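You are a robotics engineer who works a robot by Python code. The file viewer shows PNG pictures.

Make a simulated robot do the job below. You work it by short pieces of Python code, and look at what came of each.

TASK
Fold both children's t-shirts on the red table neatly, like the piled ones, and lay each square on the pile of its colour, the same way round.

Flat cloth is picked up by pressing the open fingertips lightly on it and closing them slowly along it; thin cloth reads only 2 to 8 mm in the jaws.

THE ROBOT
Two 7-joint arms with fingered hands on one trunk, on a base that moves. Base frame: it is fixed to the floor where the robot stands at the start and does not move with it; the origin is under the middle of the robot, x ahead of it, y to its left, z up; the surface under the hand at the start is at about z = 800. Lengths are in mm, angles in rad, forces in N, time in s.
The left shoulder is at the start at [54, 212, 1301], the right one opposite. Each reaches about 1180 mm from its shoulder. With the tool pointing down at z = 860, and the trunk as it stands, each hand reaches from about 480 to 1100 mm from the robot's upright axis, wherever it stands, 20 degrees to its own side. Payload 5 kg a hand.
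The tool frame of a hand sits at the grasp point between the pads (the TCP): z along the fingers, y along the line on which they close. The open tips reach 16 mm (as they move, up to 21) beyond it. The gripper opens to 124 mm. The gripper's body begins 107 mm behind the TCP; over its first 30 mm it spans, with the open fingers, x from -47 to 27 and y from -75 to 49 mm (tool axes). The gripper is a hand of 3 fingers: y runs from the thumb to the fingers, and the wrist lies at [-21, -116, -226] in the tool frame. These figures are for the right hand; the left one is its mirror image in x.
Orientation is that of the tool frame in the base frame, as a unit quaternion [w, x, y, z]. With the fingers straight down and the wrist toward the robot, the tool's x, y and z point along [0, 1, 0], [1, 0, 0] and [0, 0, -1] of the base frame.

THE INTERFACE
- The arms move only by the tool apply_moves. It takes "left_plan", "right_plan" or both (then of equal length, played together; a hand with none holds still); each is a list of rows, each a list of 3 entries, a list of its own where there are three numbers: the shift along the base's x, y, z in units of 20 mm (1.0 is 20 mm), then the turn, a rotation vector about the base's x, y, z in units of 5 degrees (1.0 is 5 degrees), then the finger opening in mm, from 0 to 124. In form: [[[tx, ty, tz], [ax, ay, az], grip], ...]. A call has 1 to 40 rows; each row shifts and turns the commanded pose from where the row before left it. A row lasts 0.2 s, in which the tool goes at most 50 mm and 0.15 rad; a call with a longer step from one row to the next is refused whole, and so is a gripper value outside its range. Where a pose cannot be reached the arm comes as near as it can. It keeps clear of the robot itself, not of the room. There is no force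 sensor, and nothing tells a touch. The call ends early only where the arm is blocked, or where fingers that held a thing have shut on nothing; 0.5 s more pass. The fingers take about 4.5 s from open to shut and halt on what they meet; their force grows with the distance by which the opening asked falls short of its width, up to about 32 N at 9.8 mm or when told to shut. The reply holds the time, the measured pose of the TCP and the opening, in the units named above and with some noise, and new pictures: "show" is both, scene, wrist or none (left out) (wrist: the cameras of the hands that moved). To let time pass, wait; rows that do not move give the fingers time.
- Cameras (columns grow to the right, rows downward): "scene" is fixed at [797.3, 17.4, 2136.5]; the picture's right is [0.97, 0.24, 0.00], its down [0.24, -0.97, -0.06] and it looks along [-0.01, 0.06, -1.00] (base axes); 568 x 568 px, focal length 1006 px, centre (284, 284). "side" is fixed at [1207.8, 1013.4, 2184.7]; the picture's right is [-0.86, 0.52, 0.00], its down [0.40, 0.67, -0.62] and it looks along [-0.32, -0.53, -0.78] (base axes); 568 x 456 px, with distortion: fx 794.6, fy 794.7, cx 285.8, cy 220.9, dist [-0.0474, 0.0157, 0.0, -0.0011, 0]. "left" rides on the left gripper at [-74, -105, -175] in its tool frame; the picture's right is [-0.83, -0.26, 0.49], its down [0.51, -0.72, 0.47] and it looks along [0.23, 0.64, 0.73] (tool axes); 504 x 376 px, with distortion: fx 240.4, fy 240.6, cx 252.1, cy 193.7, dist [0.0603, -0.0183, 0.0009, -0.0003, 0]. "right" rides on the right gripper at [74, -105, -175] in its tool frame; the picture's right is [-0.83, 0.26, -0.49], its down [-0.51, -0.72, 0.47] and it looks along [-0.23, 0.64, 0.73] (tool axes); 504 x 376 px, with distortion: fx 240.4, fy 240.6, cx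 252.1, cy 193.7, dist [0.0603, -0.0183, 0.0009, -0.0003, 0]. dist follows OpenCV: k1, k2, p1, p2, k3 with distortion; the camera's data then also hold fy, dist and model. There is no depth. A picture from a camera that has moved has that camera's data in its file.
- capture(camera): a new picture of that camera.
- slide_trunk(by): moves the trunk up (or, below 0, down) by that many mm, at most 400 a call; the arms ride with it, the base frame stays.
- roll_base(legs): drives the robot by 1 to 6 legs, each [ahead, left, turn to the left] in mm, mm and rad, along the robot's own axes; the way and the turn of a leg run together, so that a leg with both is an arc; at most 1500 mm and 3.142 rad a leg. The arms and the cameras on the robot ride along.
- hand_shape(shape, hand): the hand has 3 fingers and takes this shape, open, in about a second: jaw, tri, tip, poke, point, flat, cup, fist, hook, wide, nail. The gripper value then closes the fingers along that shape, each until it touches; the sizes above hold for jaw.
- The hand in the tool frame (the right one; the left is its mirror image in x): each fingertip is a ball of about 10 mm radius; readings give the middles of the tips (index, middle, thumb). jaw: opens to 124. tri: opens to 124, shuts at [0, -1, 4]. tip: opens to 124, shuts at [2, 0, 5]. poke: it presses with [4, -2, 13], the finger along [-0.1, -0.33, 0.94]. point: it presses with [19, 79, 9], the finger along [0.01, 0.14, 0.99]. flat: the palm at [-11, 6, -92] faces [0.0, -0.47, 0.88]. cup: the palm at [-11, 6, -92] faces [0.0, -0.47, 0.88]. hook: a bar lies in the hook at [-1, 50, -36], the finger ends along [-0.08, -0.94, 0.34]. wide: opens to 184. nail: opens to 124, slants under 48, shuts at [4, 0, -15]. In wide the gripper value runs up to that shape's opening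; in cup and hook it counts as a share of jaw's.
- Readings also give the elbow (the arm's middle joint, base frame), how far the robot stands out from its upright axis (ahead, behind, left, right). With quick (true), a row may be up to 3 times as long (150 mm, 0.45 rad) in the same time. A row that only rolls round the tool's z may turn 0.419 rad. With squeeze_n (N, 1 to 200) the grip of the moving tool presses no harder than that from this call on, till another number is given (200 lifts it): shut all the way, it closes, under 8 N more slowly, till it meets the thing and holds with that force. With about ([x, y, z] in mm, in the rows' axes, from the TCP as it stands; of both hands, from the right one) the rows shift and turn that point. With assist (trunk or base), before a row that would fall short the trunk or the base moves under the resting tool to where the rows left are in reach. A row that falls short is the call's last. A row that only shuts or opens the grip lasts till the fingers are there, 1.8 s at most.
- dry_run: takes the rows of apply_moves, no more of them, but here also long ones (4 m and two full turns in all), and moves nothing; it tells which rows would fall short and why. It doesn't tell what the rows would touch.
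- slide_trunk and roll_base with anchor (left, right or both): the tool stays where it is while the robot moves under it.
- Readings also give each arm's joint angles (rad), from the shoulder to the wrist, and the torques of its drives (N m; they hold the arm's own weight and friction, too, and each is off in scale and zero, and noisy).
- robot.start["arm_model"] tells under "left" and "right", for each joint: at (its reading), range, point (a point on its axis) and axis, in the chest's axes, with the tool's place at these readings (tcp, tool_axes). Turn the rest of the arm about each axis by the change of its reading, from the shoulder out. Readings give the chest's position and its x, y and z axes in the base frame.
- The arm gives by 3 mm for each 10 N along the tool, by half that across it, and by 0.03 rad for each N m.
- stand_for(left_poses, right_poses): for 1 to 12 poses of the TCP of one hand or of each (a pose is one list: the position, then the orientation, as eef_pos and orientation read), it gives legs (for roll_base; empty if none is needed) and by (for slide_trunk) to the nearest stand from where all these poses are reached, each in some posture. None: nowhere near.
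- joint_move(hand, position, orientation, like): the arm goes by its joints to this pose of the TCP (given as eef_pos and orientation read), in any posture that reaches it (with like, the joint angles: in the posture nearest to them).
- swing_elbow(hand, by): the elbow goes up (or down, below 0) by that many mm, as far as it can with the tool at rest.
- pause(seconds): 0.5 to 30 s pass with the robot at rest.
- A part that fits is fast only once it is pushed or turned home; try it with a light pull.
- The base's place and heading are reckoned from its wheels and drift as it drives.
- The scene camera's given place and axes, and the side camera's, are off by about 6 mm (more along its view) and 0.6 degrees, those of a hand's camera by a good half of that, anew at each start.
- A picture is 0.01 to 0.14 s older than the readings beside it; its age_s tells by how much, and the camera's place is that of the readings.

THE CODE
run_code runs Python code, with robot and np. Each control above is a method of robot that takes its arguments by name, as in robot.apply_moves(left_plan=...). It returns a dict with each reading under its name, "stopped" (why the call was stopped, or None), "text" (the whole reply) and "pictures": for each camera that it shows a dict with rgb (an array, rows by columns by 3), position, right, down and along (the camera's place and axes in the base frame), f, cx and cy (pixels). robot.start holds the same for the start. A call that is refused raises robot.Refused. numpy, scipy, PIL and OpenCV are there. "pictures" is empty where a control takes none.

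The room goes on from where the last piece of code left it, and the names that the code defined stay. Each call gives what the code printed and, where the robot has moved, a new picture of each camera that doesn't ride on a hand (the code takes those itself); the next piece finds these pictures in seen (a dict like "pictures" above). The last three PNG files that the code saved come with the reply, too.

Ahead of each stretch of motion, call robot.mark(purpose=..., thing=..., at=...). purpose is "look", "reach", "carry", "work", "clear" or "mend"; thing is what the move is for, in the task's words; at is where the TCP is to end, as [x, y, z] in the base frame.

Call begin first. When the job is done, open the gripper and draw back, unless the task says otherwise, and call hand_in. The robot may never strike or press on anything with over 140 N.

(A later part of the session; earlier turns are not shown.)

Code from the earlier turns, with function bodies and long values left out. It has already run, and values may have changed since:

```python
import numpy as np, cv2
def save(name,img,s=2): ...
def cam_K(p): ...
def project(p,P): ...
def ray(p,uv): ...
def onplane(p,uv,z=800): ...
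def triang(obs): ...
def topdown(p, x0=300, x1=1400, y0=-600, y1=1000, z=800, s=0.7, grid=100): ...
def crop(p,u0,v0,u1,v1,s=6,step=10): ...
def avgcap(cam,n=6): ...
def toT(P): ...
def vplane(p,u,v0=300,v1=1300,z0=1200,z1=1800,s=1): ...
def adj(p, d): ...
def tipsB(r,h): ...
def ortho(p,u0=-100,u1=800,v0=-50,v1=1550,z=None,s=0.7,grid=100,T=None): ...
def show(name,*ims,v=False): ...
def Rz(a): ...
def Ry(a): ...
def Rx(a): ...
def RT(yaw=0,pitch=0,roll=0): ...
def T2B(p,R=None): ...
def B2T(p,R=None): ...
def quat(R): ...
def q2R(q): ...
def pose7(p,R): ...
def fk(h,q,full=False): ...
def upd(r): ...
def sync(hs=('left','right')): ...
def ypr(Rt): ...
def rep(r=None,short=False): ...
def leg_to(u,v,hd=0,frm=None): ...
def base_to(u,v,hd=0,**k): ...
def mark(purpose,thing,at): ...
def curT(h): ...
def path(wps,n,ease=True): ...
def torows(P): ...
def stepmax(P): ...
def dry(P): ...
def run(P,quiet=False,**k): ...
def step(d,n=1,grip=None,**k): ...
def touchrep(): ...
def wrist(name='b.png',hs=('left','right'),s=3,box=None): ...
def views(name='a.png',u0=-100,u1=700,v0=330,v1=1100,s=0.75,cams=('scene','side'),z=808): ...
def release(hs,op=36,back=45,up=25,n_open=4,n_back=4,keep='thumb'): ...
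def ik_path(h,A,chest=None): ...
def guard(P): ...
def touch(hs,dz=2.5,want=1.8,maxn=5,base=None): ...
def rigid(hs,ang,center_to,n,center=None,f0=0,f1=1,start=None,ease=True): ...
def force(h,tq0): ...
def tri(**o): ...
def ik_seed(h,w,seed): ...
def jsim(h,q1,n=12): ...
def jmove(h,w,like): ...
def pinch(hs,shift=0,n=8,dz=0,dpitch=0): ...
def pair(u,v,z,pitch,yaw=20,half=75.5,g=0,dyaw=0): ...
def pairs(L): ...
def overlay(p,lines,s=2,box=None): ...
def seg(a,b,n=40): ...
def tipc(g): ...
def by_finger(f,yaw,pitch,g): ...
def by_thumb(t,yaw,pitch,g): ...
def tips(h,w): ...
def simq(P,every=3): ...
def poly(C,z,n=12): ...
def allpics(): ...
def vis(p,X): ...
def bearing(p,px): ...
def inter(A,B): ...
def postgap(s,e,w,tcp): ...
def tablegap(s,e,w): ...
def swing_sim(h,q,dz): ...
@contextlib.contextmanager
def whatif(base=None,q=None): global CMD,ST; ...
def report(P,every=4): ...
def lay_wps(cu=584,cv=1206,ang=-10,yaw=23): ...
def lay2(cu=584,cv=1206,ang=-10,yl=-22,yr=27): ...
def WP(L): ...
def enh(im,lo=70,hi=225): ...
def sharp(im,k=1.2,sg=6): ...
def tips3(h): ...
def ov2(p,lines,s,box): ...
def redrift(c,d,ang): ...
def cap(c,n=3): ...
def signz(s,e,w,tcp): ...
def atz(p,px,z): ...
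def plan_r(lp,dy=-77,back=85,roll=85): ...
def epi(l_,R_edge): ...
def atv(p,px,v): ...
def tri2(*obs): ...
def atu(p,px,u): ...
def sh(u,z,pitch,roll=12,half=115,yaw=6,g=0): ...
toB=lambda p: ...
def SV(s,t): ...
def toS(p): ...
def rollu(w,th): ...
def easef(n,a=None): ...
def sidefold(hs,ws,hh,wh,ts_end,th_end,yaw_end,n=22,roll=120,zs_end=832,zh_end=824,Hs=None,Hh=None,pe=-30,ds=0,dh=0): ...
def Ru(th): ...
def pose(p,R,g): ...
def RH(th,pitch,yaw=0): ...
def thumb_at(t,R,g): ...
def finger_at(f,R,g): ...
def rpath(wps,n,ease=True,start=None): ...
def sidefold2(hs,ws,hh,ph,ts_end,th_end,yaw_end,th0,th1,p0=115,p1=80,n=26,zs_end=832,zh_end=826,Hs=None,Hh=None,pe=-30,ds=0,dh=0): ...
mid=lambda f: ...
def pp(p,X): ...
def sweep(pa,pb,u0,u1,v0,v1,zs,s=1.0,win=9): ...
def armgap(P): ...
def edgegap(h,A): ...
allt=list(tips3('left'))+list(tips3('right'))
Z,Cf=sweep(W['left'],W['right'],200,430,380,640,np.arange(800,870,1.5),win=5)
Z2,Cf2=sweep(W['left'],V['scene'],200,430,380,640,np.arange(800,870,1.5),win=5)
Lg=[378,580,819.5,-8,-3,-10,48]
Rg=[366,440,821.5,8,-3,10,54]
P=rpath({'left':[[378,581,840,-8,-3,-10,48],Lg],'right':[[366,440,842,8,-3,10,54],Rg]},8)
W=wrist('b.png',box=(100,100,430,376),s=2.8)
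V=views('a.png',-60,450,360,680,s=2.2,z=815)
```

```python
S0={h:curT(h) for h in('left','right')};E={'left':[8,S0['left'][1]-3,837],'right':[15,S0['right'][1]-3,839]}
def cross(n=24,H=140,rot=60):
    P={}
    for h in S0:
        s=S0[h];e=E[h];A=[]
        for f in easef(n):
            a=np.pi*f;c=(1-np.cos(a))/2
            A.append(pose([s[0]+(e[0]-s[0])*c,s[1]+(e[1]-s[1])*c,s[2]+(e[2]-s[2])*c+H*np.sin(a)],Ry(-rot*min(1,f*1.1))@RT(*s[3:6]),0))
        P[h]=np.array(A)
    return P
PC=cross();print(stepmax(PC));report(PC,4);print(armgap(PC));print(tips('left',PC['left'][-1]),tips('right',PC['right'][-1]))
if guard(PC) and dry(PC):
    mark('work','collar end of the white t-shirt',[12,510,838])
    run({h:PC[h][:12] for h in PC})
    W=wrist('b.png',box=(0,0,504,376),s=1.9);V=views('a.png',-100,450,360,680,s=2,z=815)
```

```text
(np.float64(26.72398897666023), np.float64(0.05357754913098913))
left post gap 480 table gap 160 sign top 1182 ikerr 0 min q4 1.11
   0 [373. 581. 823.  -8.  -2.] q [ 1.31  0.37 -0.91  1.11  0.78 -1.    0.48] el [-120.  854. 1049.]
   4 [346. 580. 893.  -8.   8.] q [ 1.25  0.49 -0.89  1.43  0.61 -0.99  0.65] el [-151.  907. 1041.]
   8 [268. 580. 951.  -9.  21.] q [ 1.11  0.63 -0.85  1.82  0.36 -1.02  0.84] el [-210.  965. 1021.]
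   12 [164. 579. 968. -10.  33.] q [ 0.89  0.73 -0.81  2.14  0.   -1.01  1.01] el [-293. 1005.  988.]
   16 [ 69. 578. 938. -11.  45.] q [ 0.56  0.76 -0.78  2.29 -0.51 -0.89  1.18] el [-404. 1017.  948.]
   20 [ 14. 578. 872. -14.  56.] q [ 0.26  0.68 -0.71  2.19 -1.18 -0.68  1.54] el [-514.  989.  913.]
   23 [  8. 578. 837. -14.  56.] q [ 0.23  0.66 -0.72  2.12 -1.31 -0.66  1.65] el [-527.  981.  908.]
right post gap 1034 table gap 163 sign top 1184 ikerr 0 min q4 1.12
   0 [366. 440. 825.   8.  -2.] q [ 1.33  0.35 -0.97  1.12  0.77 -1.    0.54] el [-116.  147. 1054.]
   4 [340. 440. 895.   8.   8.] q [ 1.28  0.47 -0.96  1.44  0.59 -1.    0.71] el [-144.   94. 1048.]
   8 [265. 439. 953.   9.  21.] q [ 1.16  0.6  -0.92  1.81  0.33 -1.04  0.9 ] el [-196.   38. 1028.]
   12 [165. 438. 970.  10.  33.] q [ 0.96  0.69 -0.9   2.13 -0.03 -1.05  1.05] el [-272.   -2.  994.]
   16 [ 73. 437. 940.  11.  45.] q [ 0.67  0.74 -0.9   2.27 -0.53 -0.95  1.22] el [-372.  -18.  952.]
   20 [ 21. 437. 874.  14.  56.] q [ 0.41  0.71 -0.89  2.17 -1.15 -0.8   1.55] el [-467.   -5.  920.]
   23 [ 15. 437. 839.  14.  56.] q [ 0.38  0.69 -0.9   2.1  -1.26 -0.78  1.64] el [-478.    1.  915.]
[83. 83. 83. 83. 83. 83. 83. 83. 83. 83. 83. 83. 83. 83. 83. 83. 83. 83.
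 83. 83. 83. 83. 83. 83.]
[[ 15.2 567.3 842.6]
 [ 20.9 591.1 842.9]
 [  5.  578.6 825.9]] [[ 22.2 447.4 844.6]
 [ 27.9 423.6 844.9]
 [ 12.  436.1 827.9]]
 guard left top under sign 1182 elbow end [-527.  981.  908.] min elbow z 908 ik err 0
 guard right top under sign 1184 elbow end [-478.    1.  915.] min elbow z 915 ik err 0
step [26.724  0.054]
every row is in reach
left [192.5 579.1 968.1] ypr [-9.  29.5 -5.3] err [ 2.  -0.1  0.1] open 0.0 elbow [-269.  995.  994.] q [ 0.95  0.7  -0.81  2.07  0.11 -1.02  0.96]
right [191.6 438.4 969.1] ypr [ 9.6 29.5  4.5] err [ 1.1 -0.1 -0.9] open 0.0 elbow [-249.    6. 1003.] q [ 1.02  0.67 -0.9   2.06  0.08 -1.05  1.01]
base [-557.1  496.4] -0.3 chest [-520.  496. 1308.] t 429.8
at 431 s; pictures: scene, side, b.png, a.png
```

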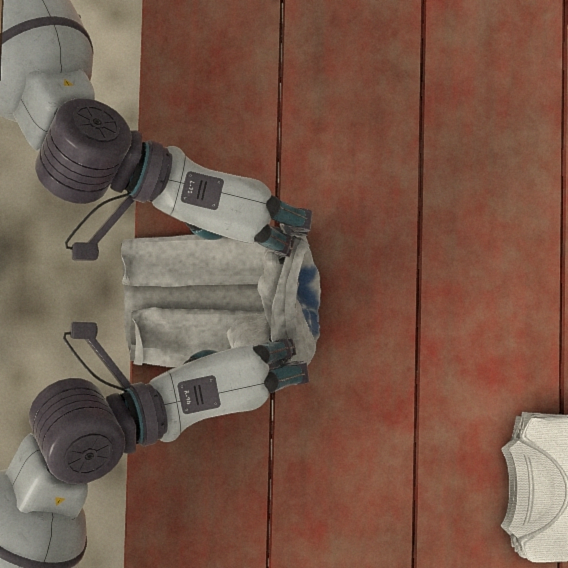

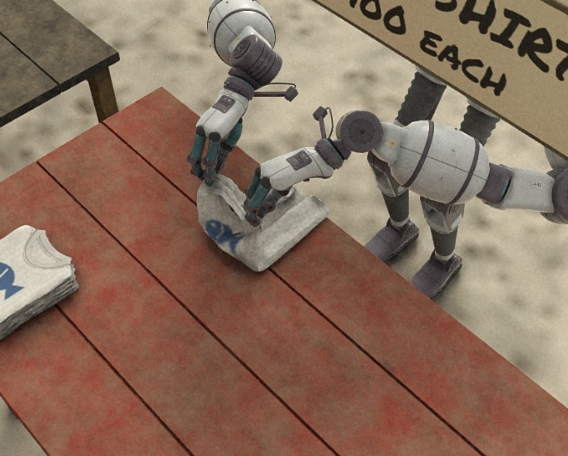

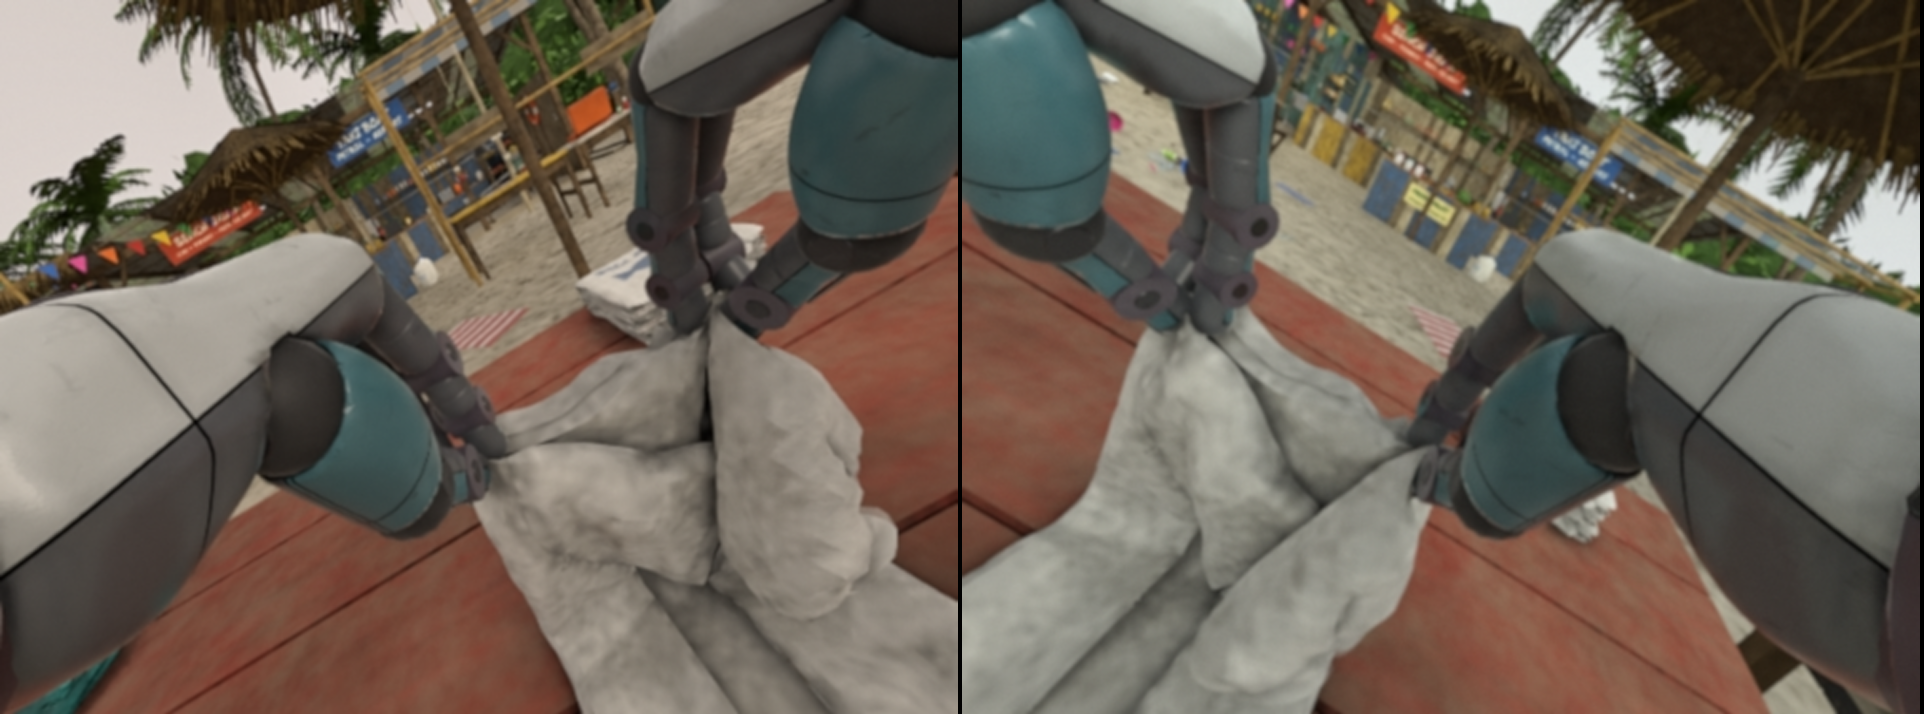

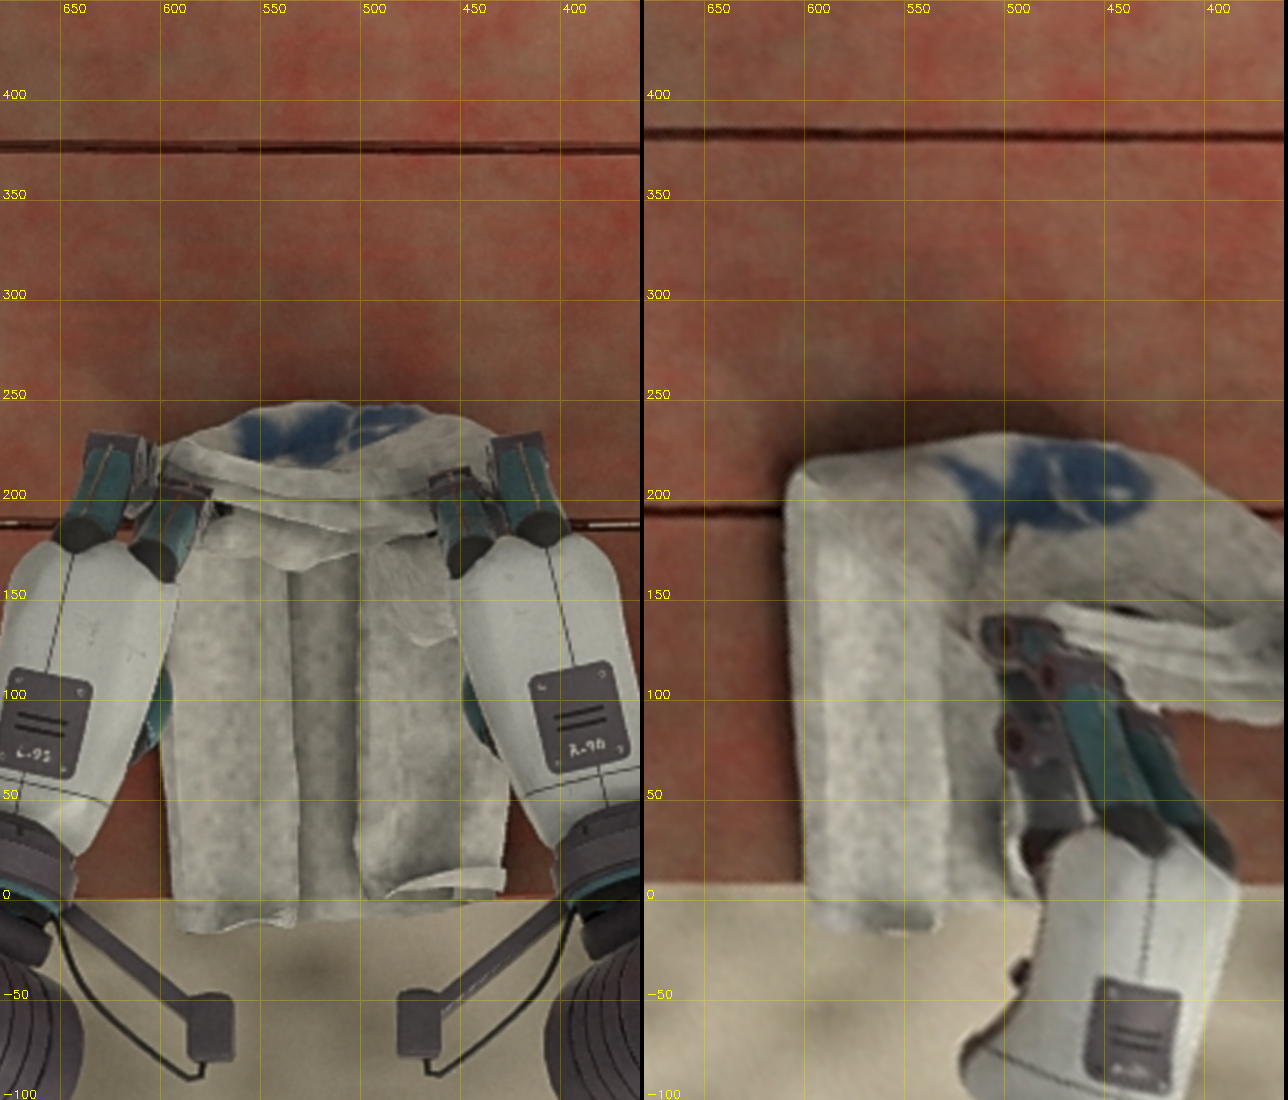

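```python
W={h:cap(h,6) for h in('left','right')}
ed=[[u,428,812] for u in range(0,220,4)];ed2=[[u,602,812] for u in range(0,220,4)]
show('a.png',overlay(W['left'],[(ed,(255,0,0))],s=4,box=(300,150,504,376)),overlay(W['right'],[(ed,(255,0,0))],s=4,box=(60,190,290,376)))
show('b.png',crop(enh(sharp(W['left']['rgb'],0.8),20,230),350,150,504,376,s=4.5,step=10),crop(enh(sharp(W['right']['rgb'],0.8),20,240),80,200,280,376,s=5,step=10))
```

```text
at 432 s; pictures: a.png, b.png
```

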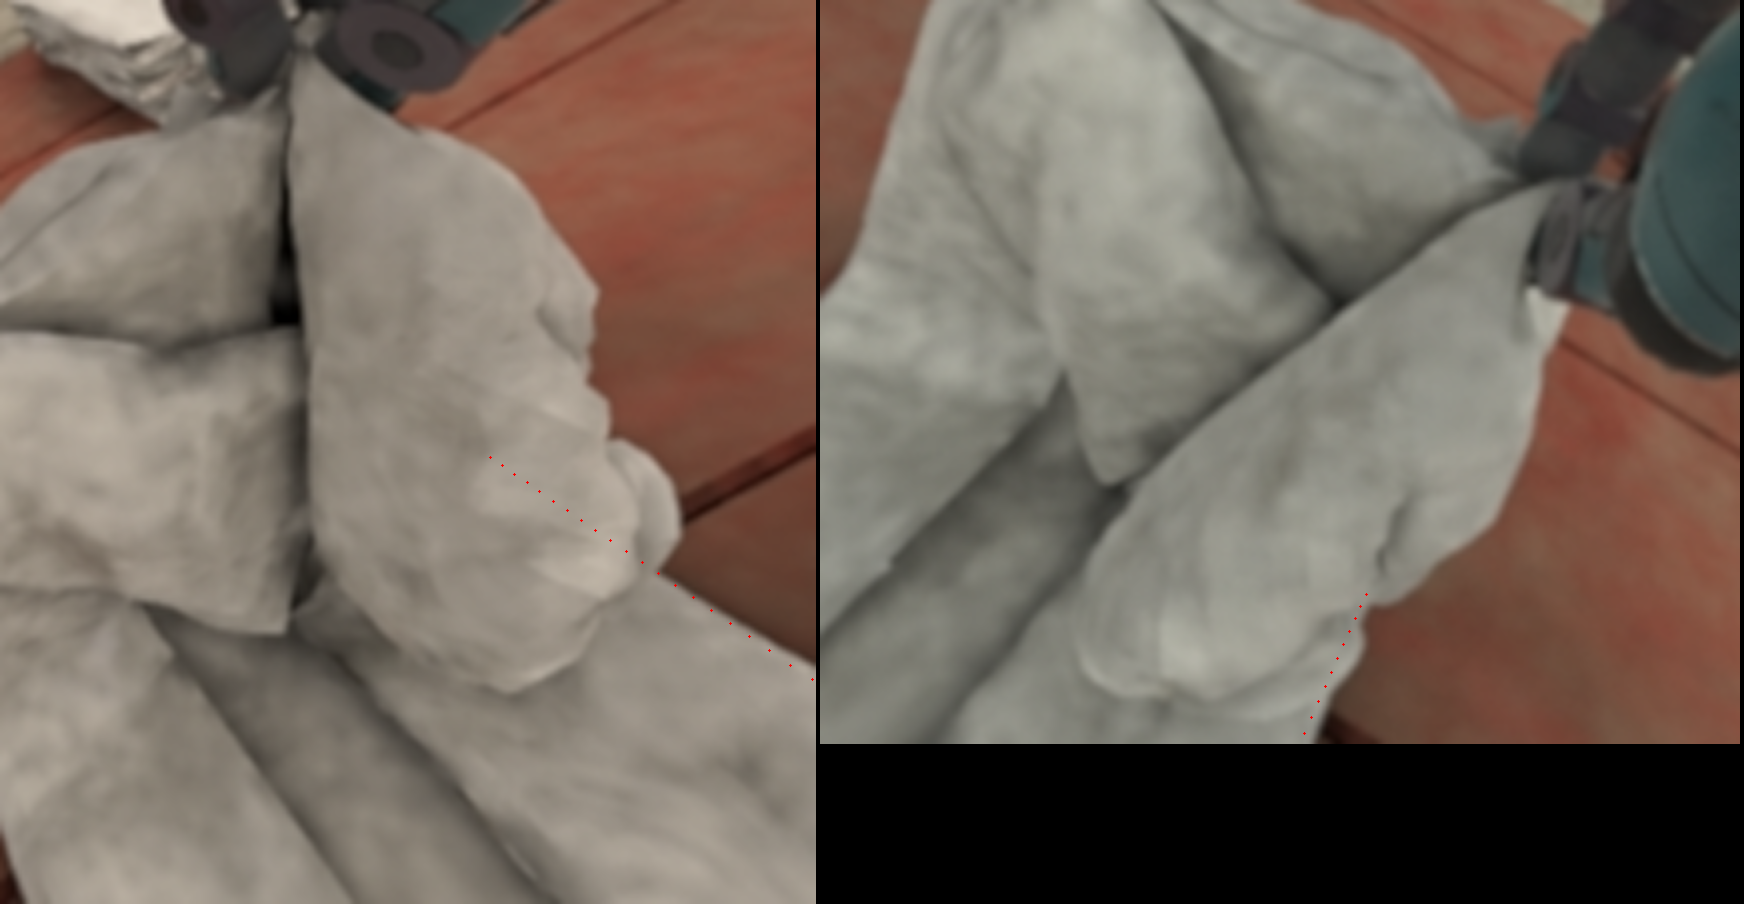

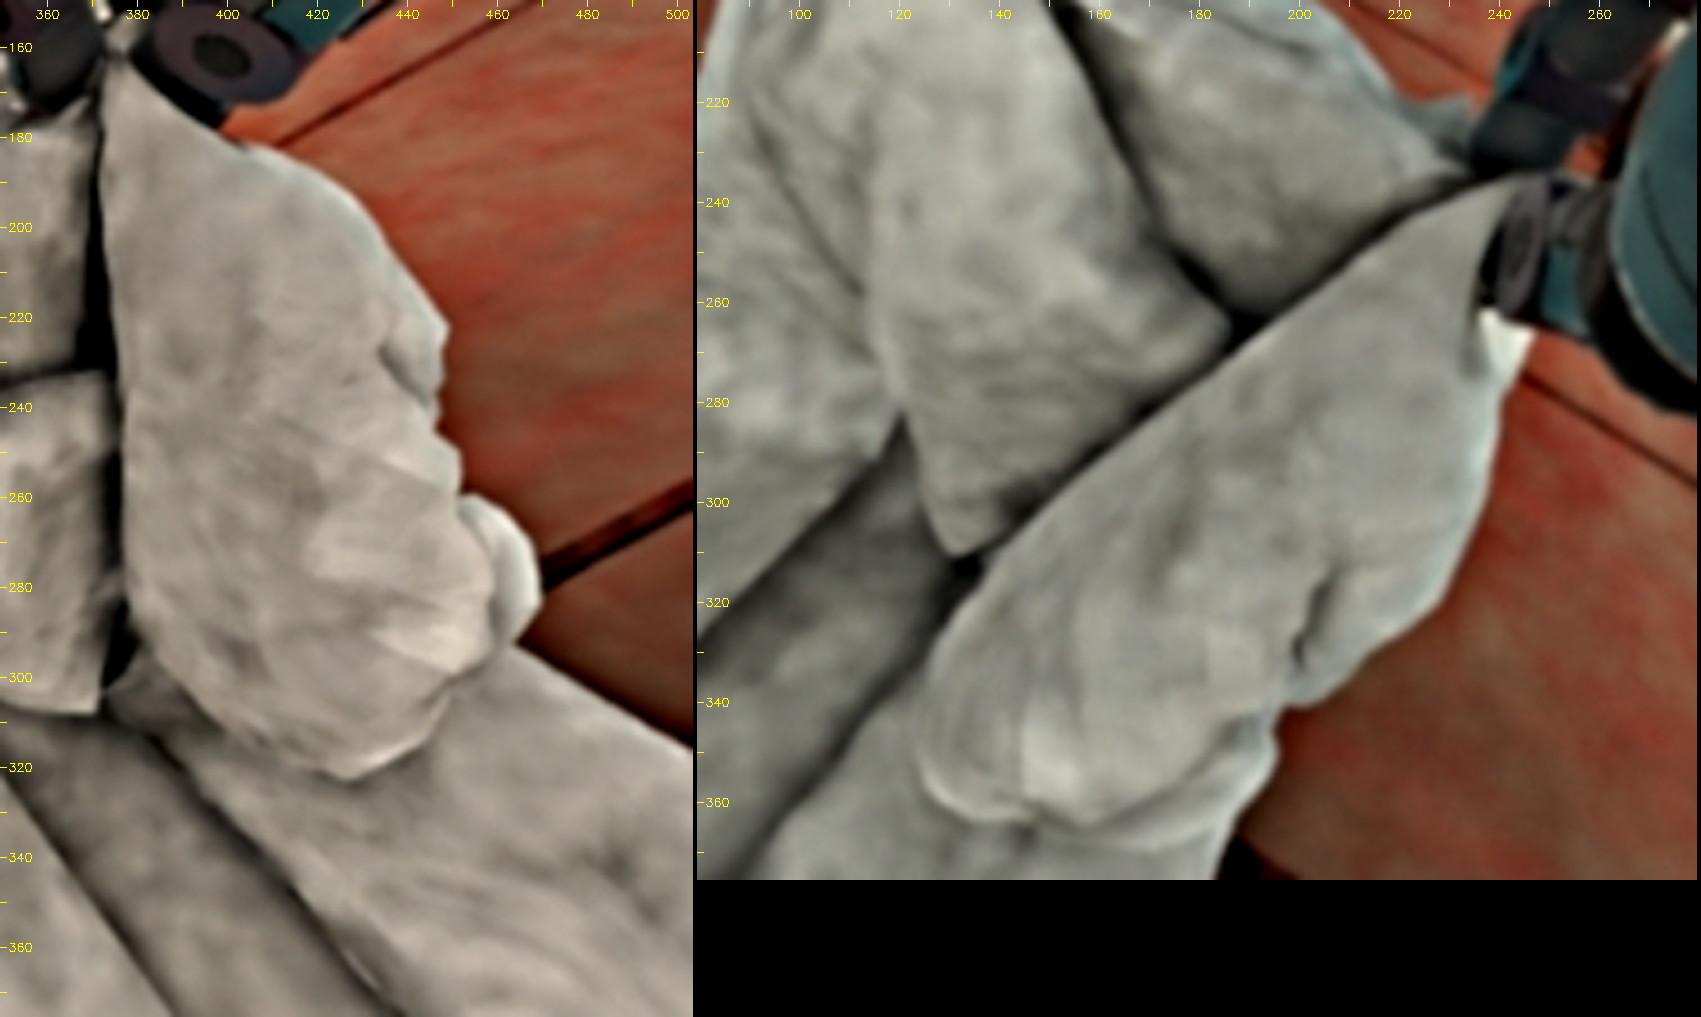

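```python
P={h:PC[h][12:].copy() for h in PC}
off=np.array([3,9,15,19,21,20,16,10,5,2,0,0])
for h in P: P[h][:,1]+=off
run(P)
W=wrist('b.png',box=(0,0,504,376),s=1.9);V=views('a.png',-100,280,360,680,s=2.8,z=825)
```

```text
left [  9.4 577.6 836.8] ypr [-14.   56.1   2.2] err [ 1.4 -0.1 -0.2] open 0.0 elbow [-541.  967.  900.] q [ 0.2   0.62 -0.66  2.12 -1.31 -0.61  1.62]
right [ 15.2 436.9 837.9] ypr [14.6 55.8 -2.6] err [ 0.2 -0.1 -1.1] open 0.0 elbow [-470.   -4.  919.] q [ 0.4   0.7  -0.92  2.1  -1.24 -0.8   1.65]
base [-557.3  496.3] -0.3 chest [-521.  496. 1308.] t 434.4
at 435 s; pictures: scene, side, b.png, a.png
```

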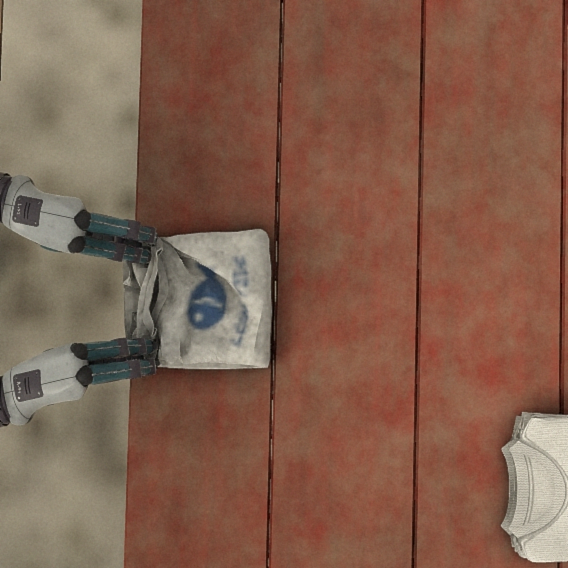

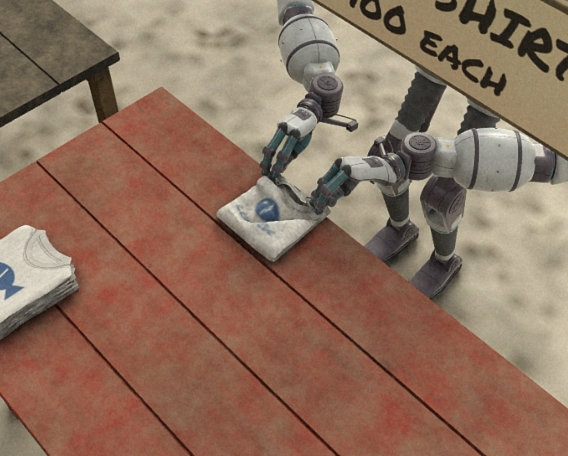

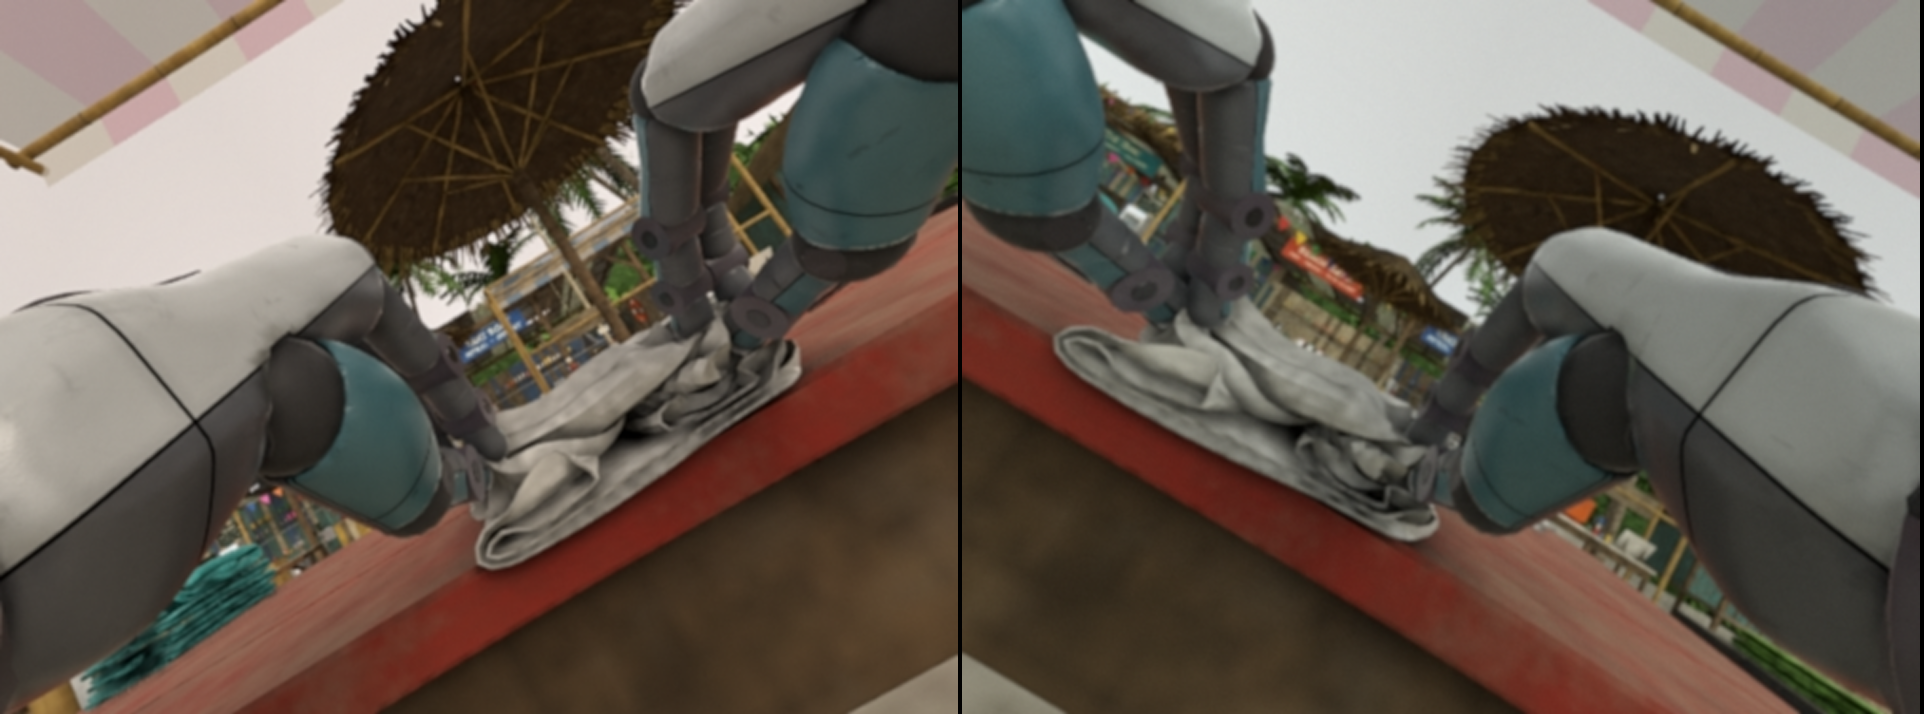

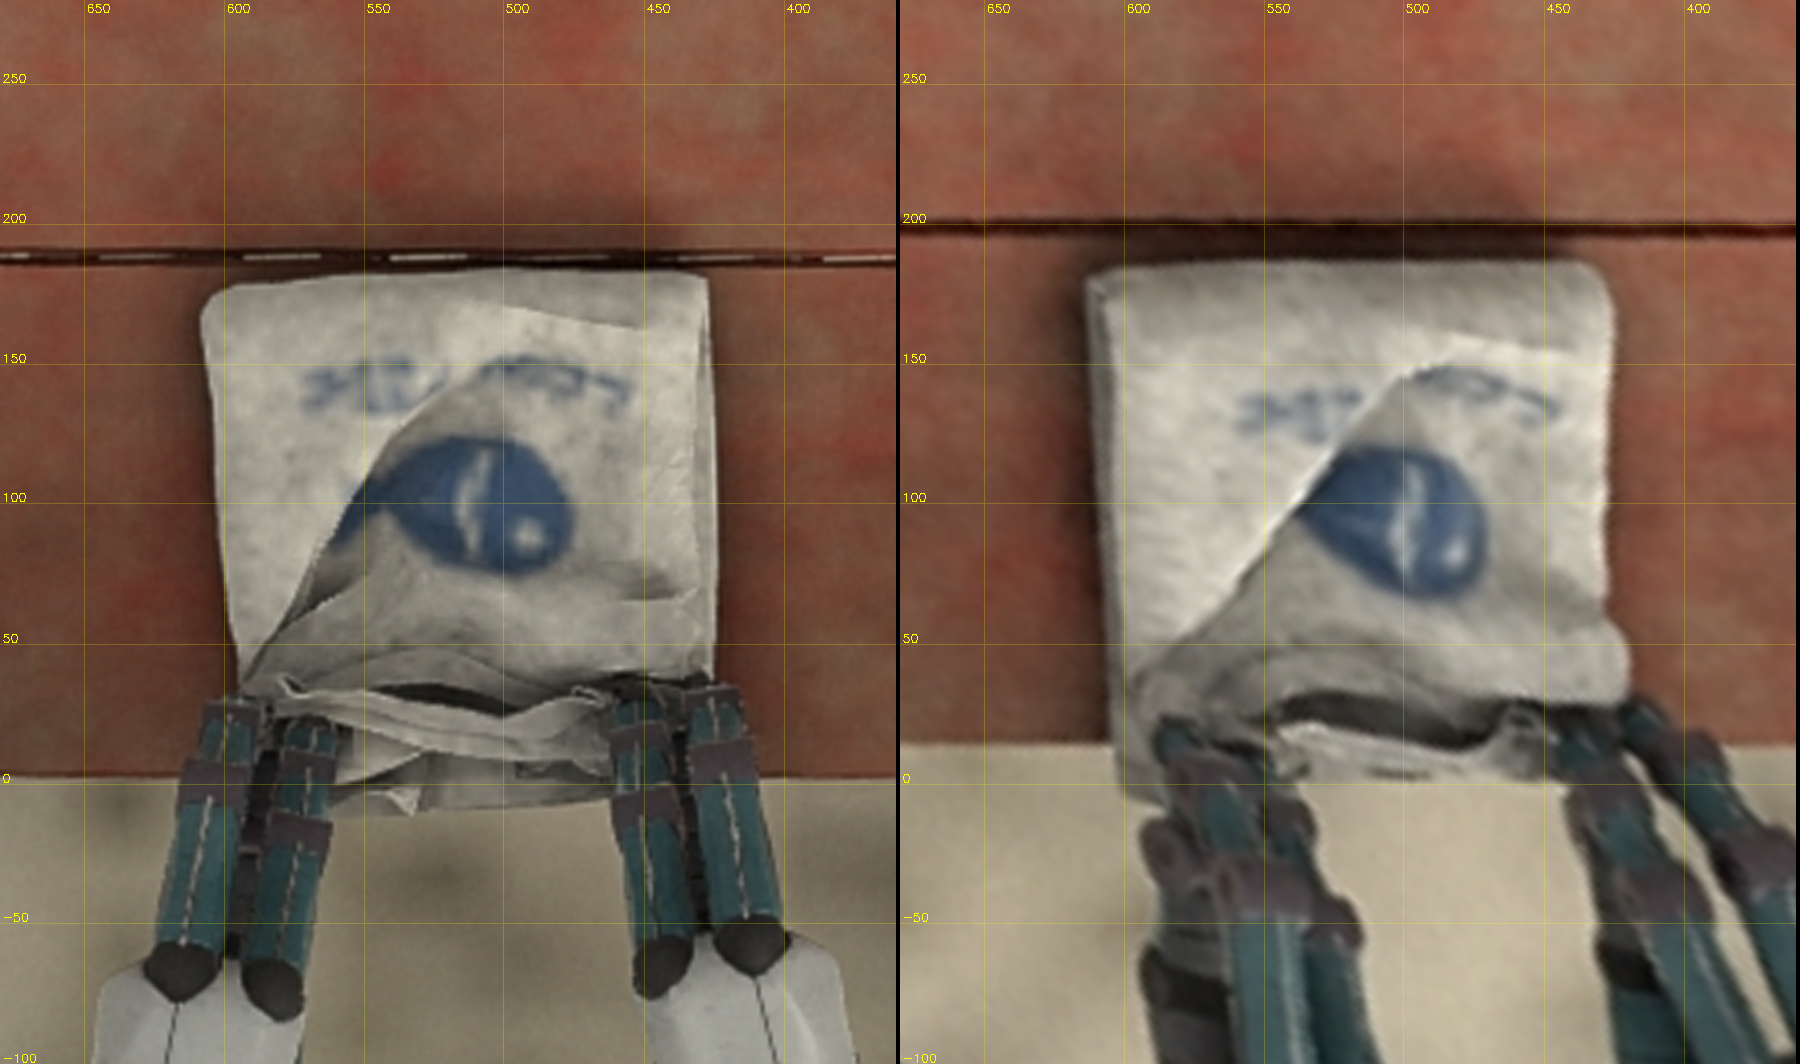

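```python
P={}
for h in('left','right'):
    c=curT(h);R=RT(*c[3:6]);t0=tips(h,c)[2]
    P[h]=np.array([thumb_at(t0+np.array([x,0,z]),Ry(-p)@R,g) for x,z,g,p in [(0,0,7,1),(0,0,14,2),(-1,0,20,4),(-2,0,26,6),(-5,0,32,8),(-10,0,38,9),(-17,0,44,10),(-26,0,50,10),(-36,-1,55,10),(-46,-3,60,10),(-54,-7,65,10),(-58,-12,70,10)]])
print(stepmax(P),tips('left',P['left'][-1]),armgap(P).min())
mark('clear','collar end of the white t-shirt',P['left'][-1][:3])
if dry(P):
    run(P)
    W=wrist('b.png',box=(0,0,504,376),s=1.9);V=views('a.png',-100,280,360,680,s=2.8,z=825)
```

```text
(np.float64(9.128131216679343), np.float64(0.03490658503988675)) [[-18.7 557.5 895.9]
 [-13.2 581.3 897.2]
 [-53.  578.6 813.9]] 74.0
step [9.128 0.035]
every row is in reach
left [-37.2 573.1 856.4] ypr [-19.   65.8   8. ] err [ 1.2  0.3 -0.9] open 59.8 elbow [-570.  975.  909.] q [ 0.12  0.64 -0.71  2.12 -1.73 -0.71  1.9 ]
right [-30.7 441.7 857.7] ypr [19.9 65.4 -8.8] err [ 0.8 -0.2 -1.6] open 60.5 elbow [-498.   -7.  920.] q [ 0.33  0.71 -0.97  2.11 -1.59 -0.89  1.82]
base [-557.3  496.3] -0.3 chest [-521.  496. 1308.] t 438.3
at 439 s; pictures: scene, side, b.png, a.png
```

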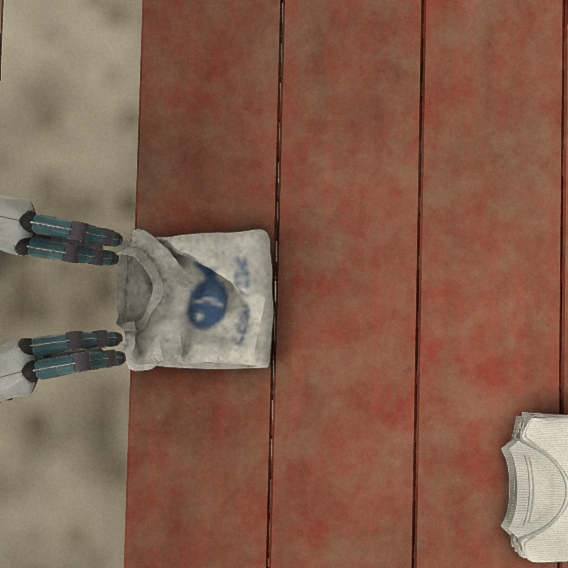

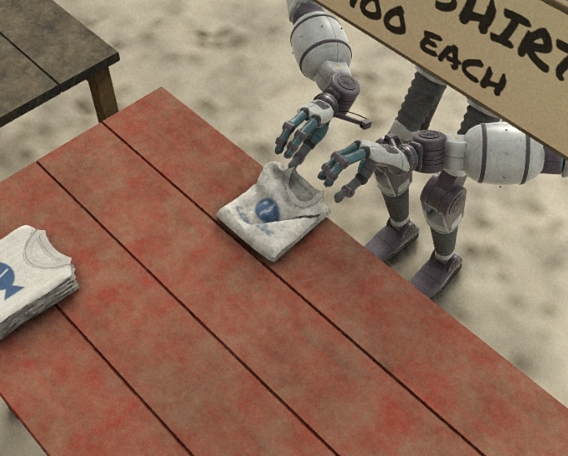

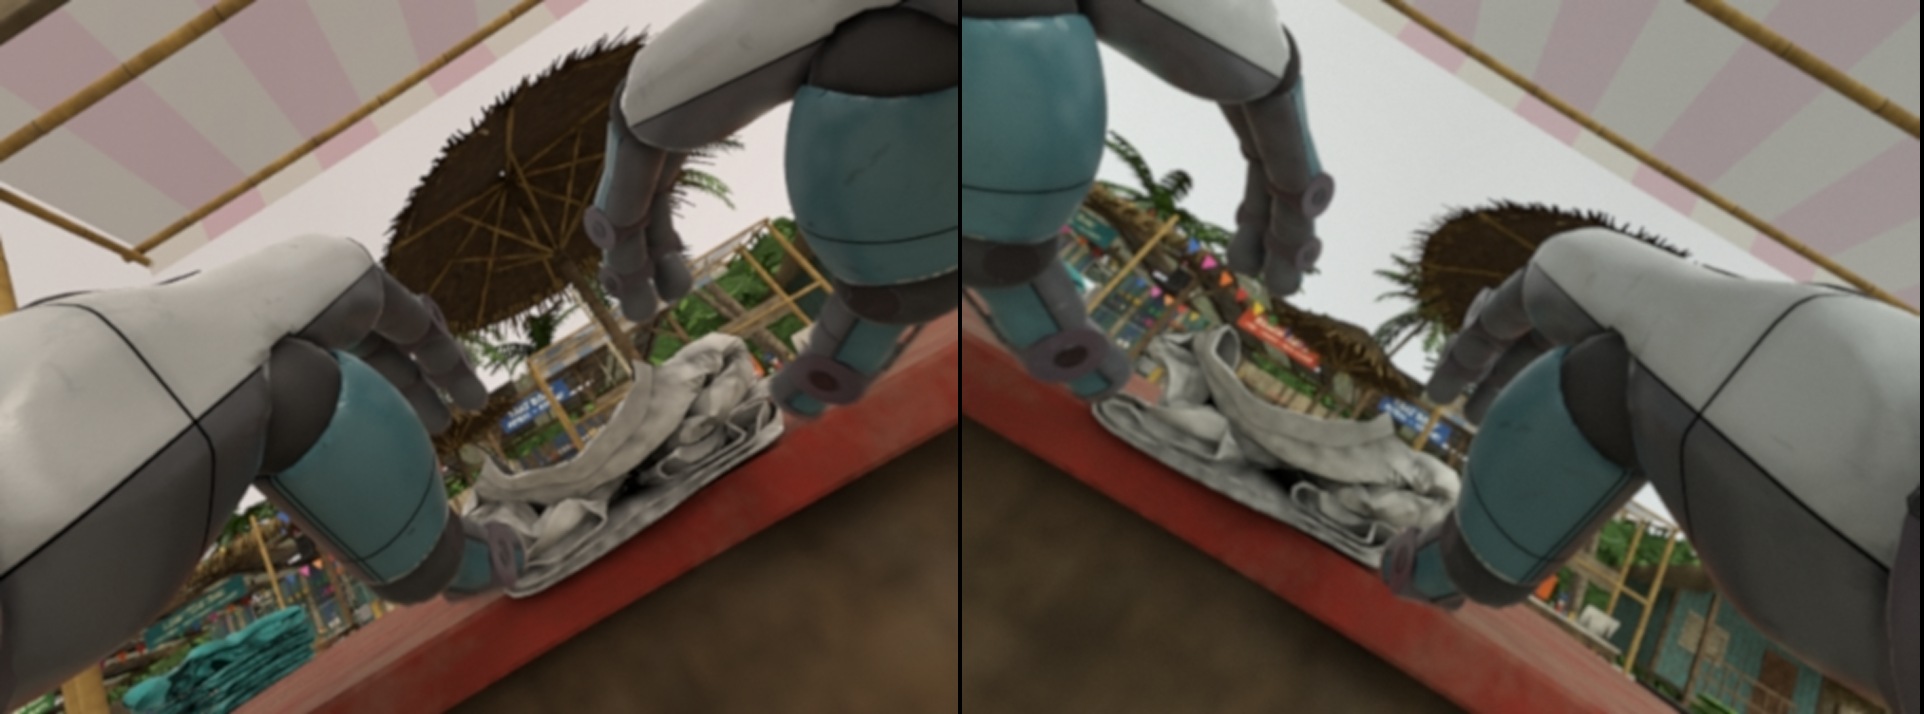

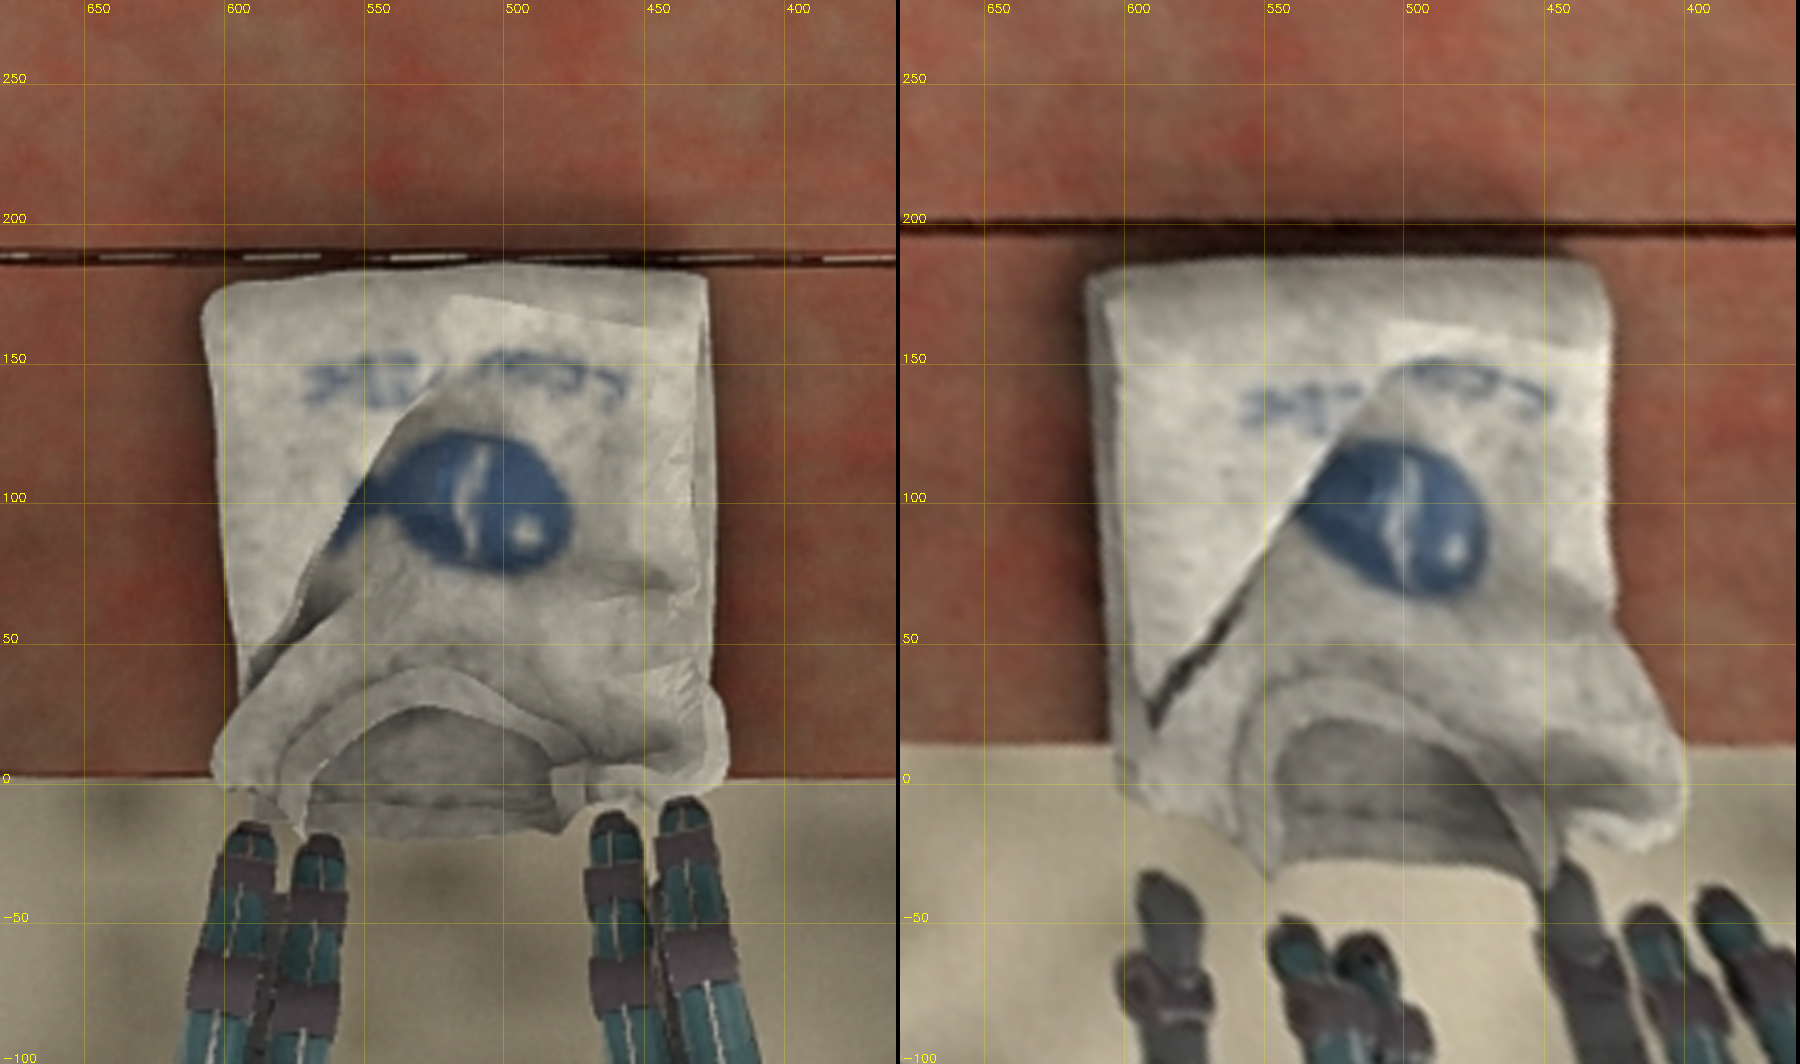

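```python
V={'scene':cap('scene',8),'side':cap('side',8)};rep(short=True);print(np.round(tips3('left')),np.round(tips3('right')))
Z,Cf=sweep(V['scene'],V['side'],-40,200,400,630,np.arange(800,880,1.5),win=6)
print('     ',*['%3d'%v for v in range(610,409,-10)])
for u in range(190,-31,-10):
    print('%4d '%u,*[('%3d'%(Z[min(200-u,239),630-v]-802) if Cf[min(200-u,239),630-v]>0.5 else '  .') for v in range(610,409,-10)])
W={h:cap(h,5) for h in('left','right')}
show('a.png',crop(enh(sharp(W['left']['rgb'],0.8),20,230),220,150,440,340,s=4.2,step=10),crop(enh(sharp(W['right']['rgb'],0.8),20,240),55,150,275,340,s=4.2,step=10))
```

```text
left [-37.2 573.1 856.4] ypr [-19.   65.8   8. ] err [ 1.2  0.3 -0.9] open 59.8 
right [-30.7 441.7 857.7] ypr [19.9 65.4 -8.8] err [ 0.8 -0.2 -1.6] open 60.5 
[[-18. 559. 892.]
 [-13. 582. 894.]
 [-49. 579. 817.]] [[-11. 457. 893.]
 [ -6. 433. 896.]
 [-44. 436. 817.]]
      610 600 590 580 570 560 550 540 530 520 510 500 490 480 470 460 450 440 430 420 410
 190    0   0  13  11  13  13  14  11  11  13  17  17  17  16  14  16  16  -2  -2  -2   0
 180    .  11  11  11  11  13  13  11  11  13  16  17  17  16  14  14  14  14  22  23  -2
 170   11  26  11  11  11  13  13  11  11  43  38  38  38  38  38  38  37  25  25  25  25
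 160   13  28  37  40  43  44  46  47  46   .  31  31  29  31  34  38  37  28  25  25  25
 150   13  28  28  40  43  44  47  47  44   .  31  29  28  28  29  35  35  28  23  23  23
 140   11  26  26  40  41  43  44   .   .   .  31  29  29  28  29  34  37   .  20  20  22
 130   10  25  25  40  41  43  41  41  41  34  32  31  29  28  29  32  35   .  19  19  20
 120   10  23  23  41  41  41  41  41  41  38  38  40  32  29  28  29  34   .  17  19  19
 110   10  10  23  41  43  41  41  41  40  40  41  41  37  32  29  32  34  32  17  17  19
 100   10  10  10  40  40  40  40  40  40  40  40  40  37  34  32  35  34  32  17  19  19
  90   11  11  10  38  38  38  38  38  38  38  40  38  37  35  32  35  34  17  17  19  19
  80   10  10  10  37  38  38  38  37  37  40  41  40  37  35  35  35  32  22  20  20  22
  70   10  10  10  32  32  70   7   .  29  41  44  43  41  56  55  35  28  23  23  23  23
  60    8   8   8  32  31  29  26  25  29  34  43  49  55  58  58  59   .   .  23  23  23
  50    7   7  31  32  31  29  26  26  28  34  41  44   .  56  58  61  62   .   .   .  44
  40    7   7  31  32  32  29  26  26  29  35  41  43  44  14  52  61  62  61  55  55   .
  30    8   7   .  34  -2  -2  29  31  31  34  37  32  37  41  46   2  50  59  58  56   .
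  20    .  38   .   0  -2  -2  34  31  31  35  35  32  34  41  43  58  59  61  58  56   .
  10   38  38  46   4   .   .   .   .   .  26  28  28  26   .  58  58  59  59  56  56  55
   0   40  43   .   .   .   .  64  29  28  29  29  28  58  58  58   .   .  61  58   .   .
 -10   37   .   .   .   .   .   .  28  28  29  62  52  53   .   .   .   .   .   .   .   .
 -20   35   .   .   .   .   .   .   .   .   .  52  52  52   .   .   4  52   .   .   .   .
 -30   35  37   .   .   .   .   .   .   .   .   .  50  50  50  52  53  20   .   .  52   .
at 439 s; pictures: a.png
```

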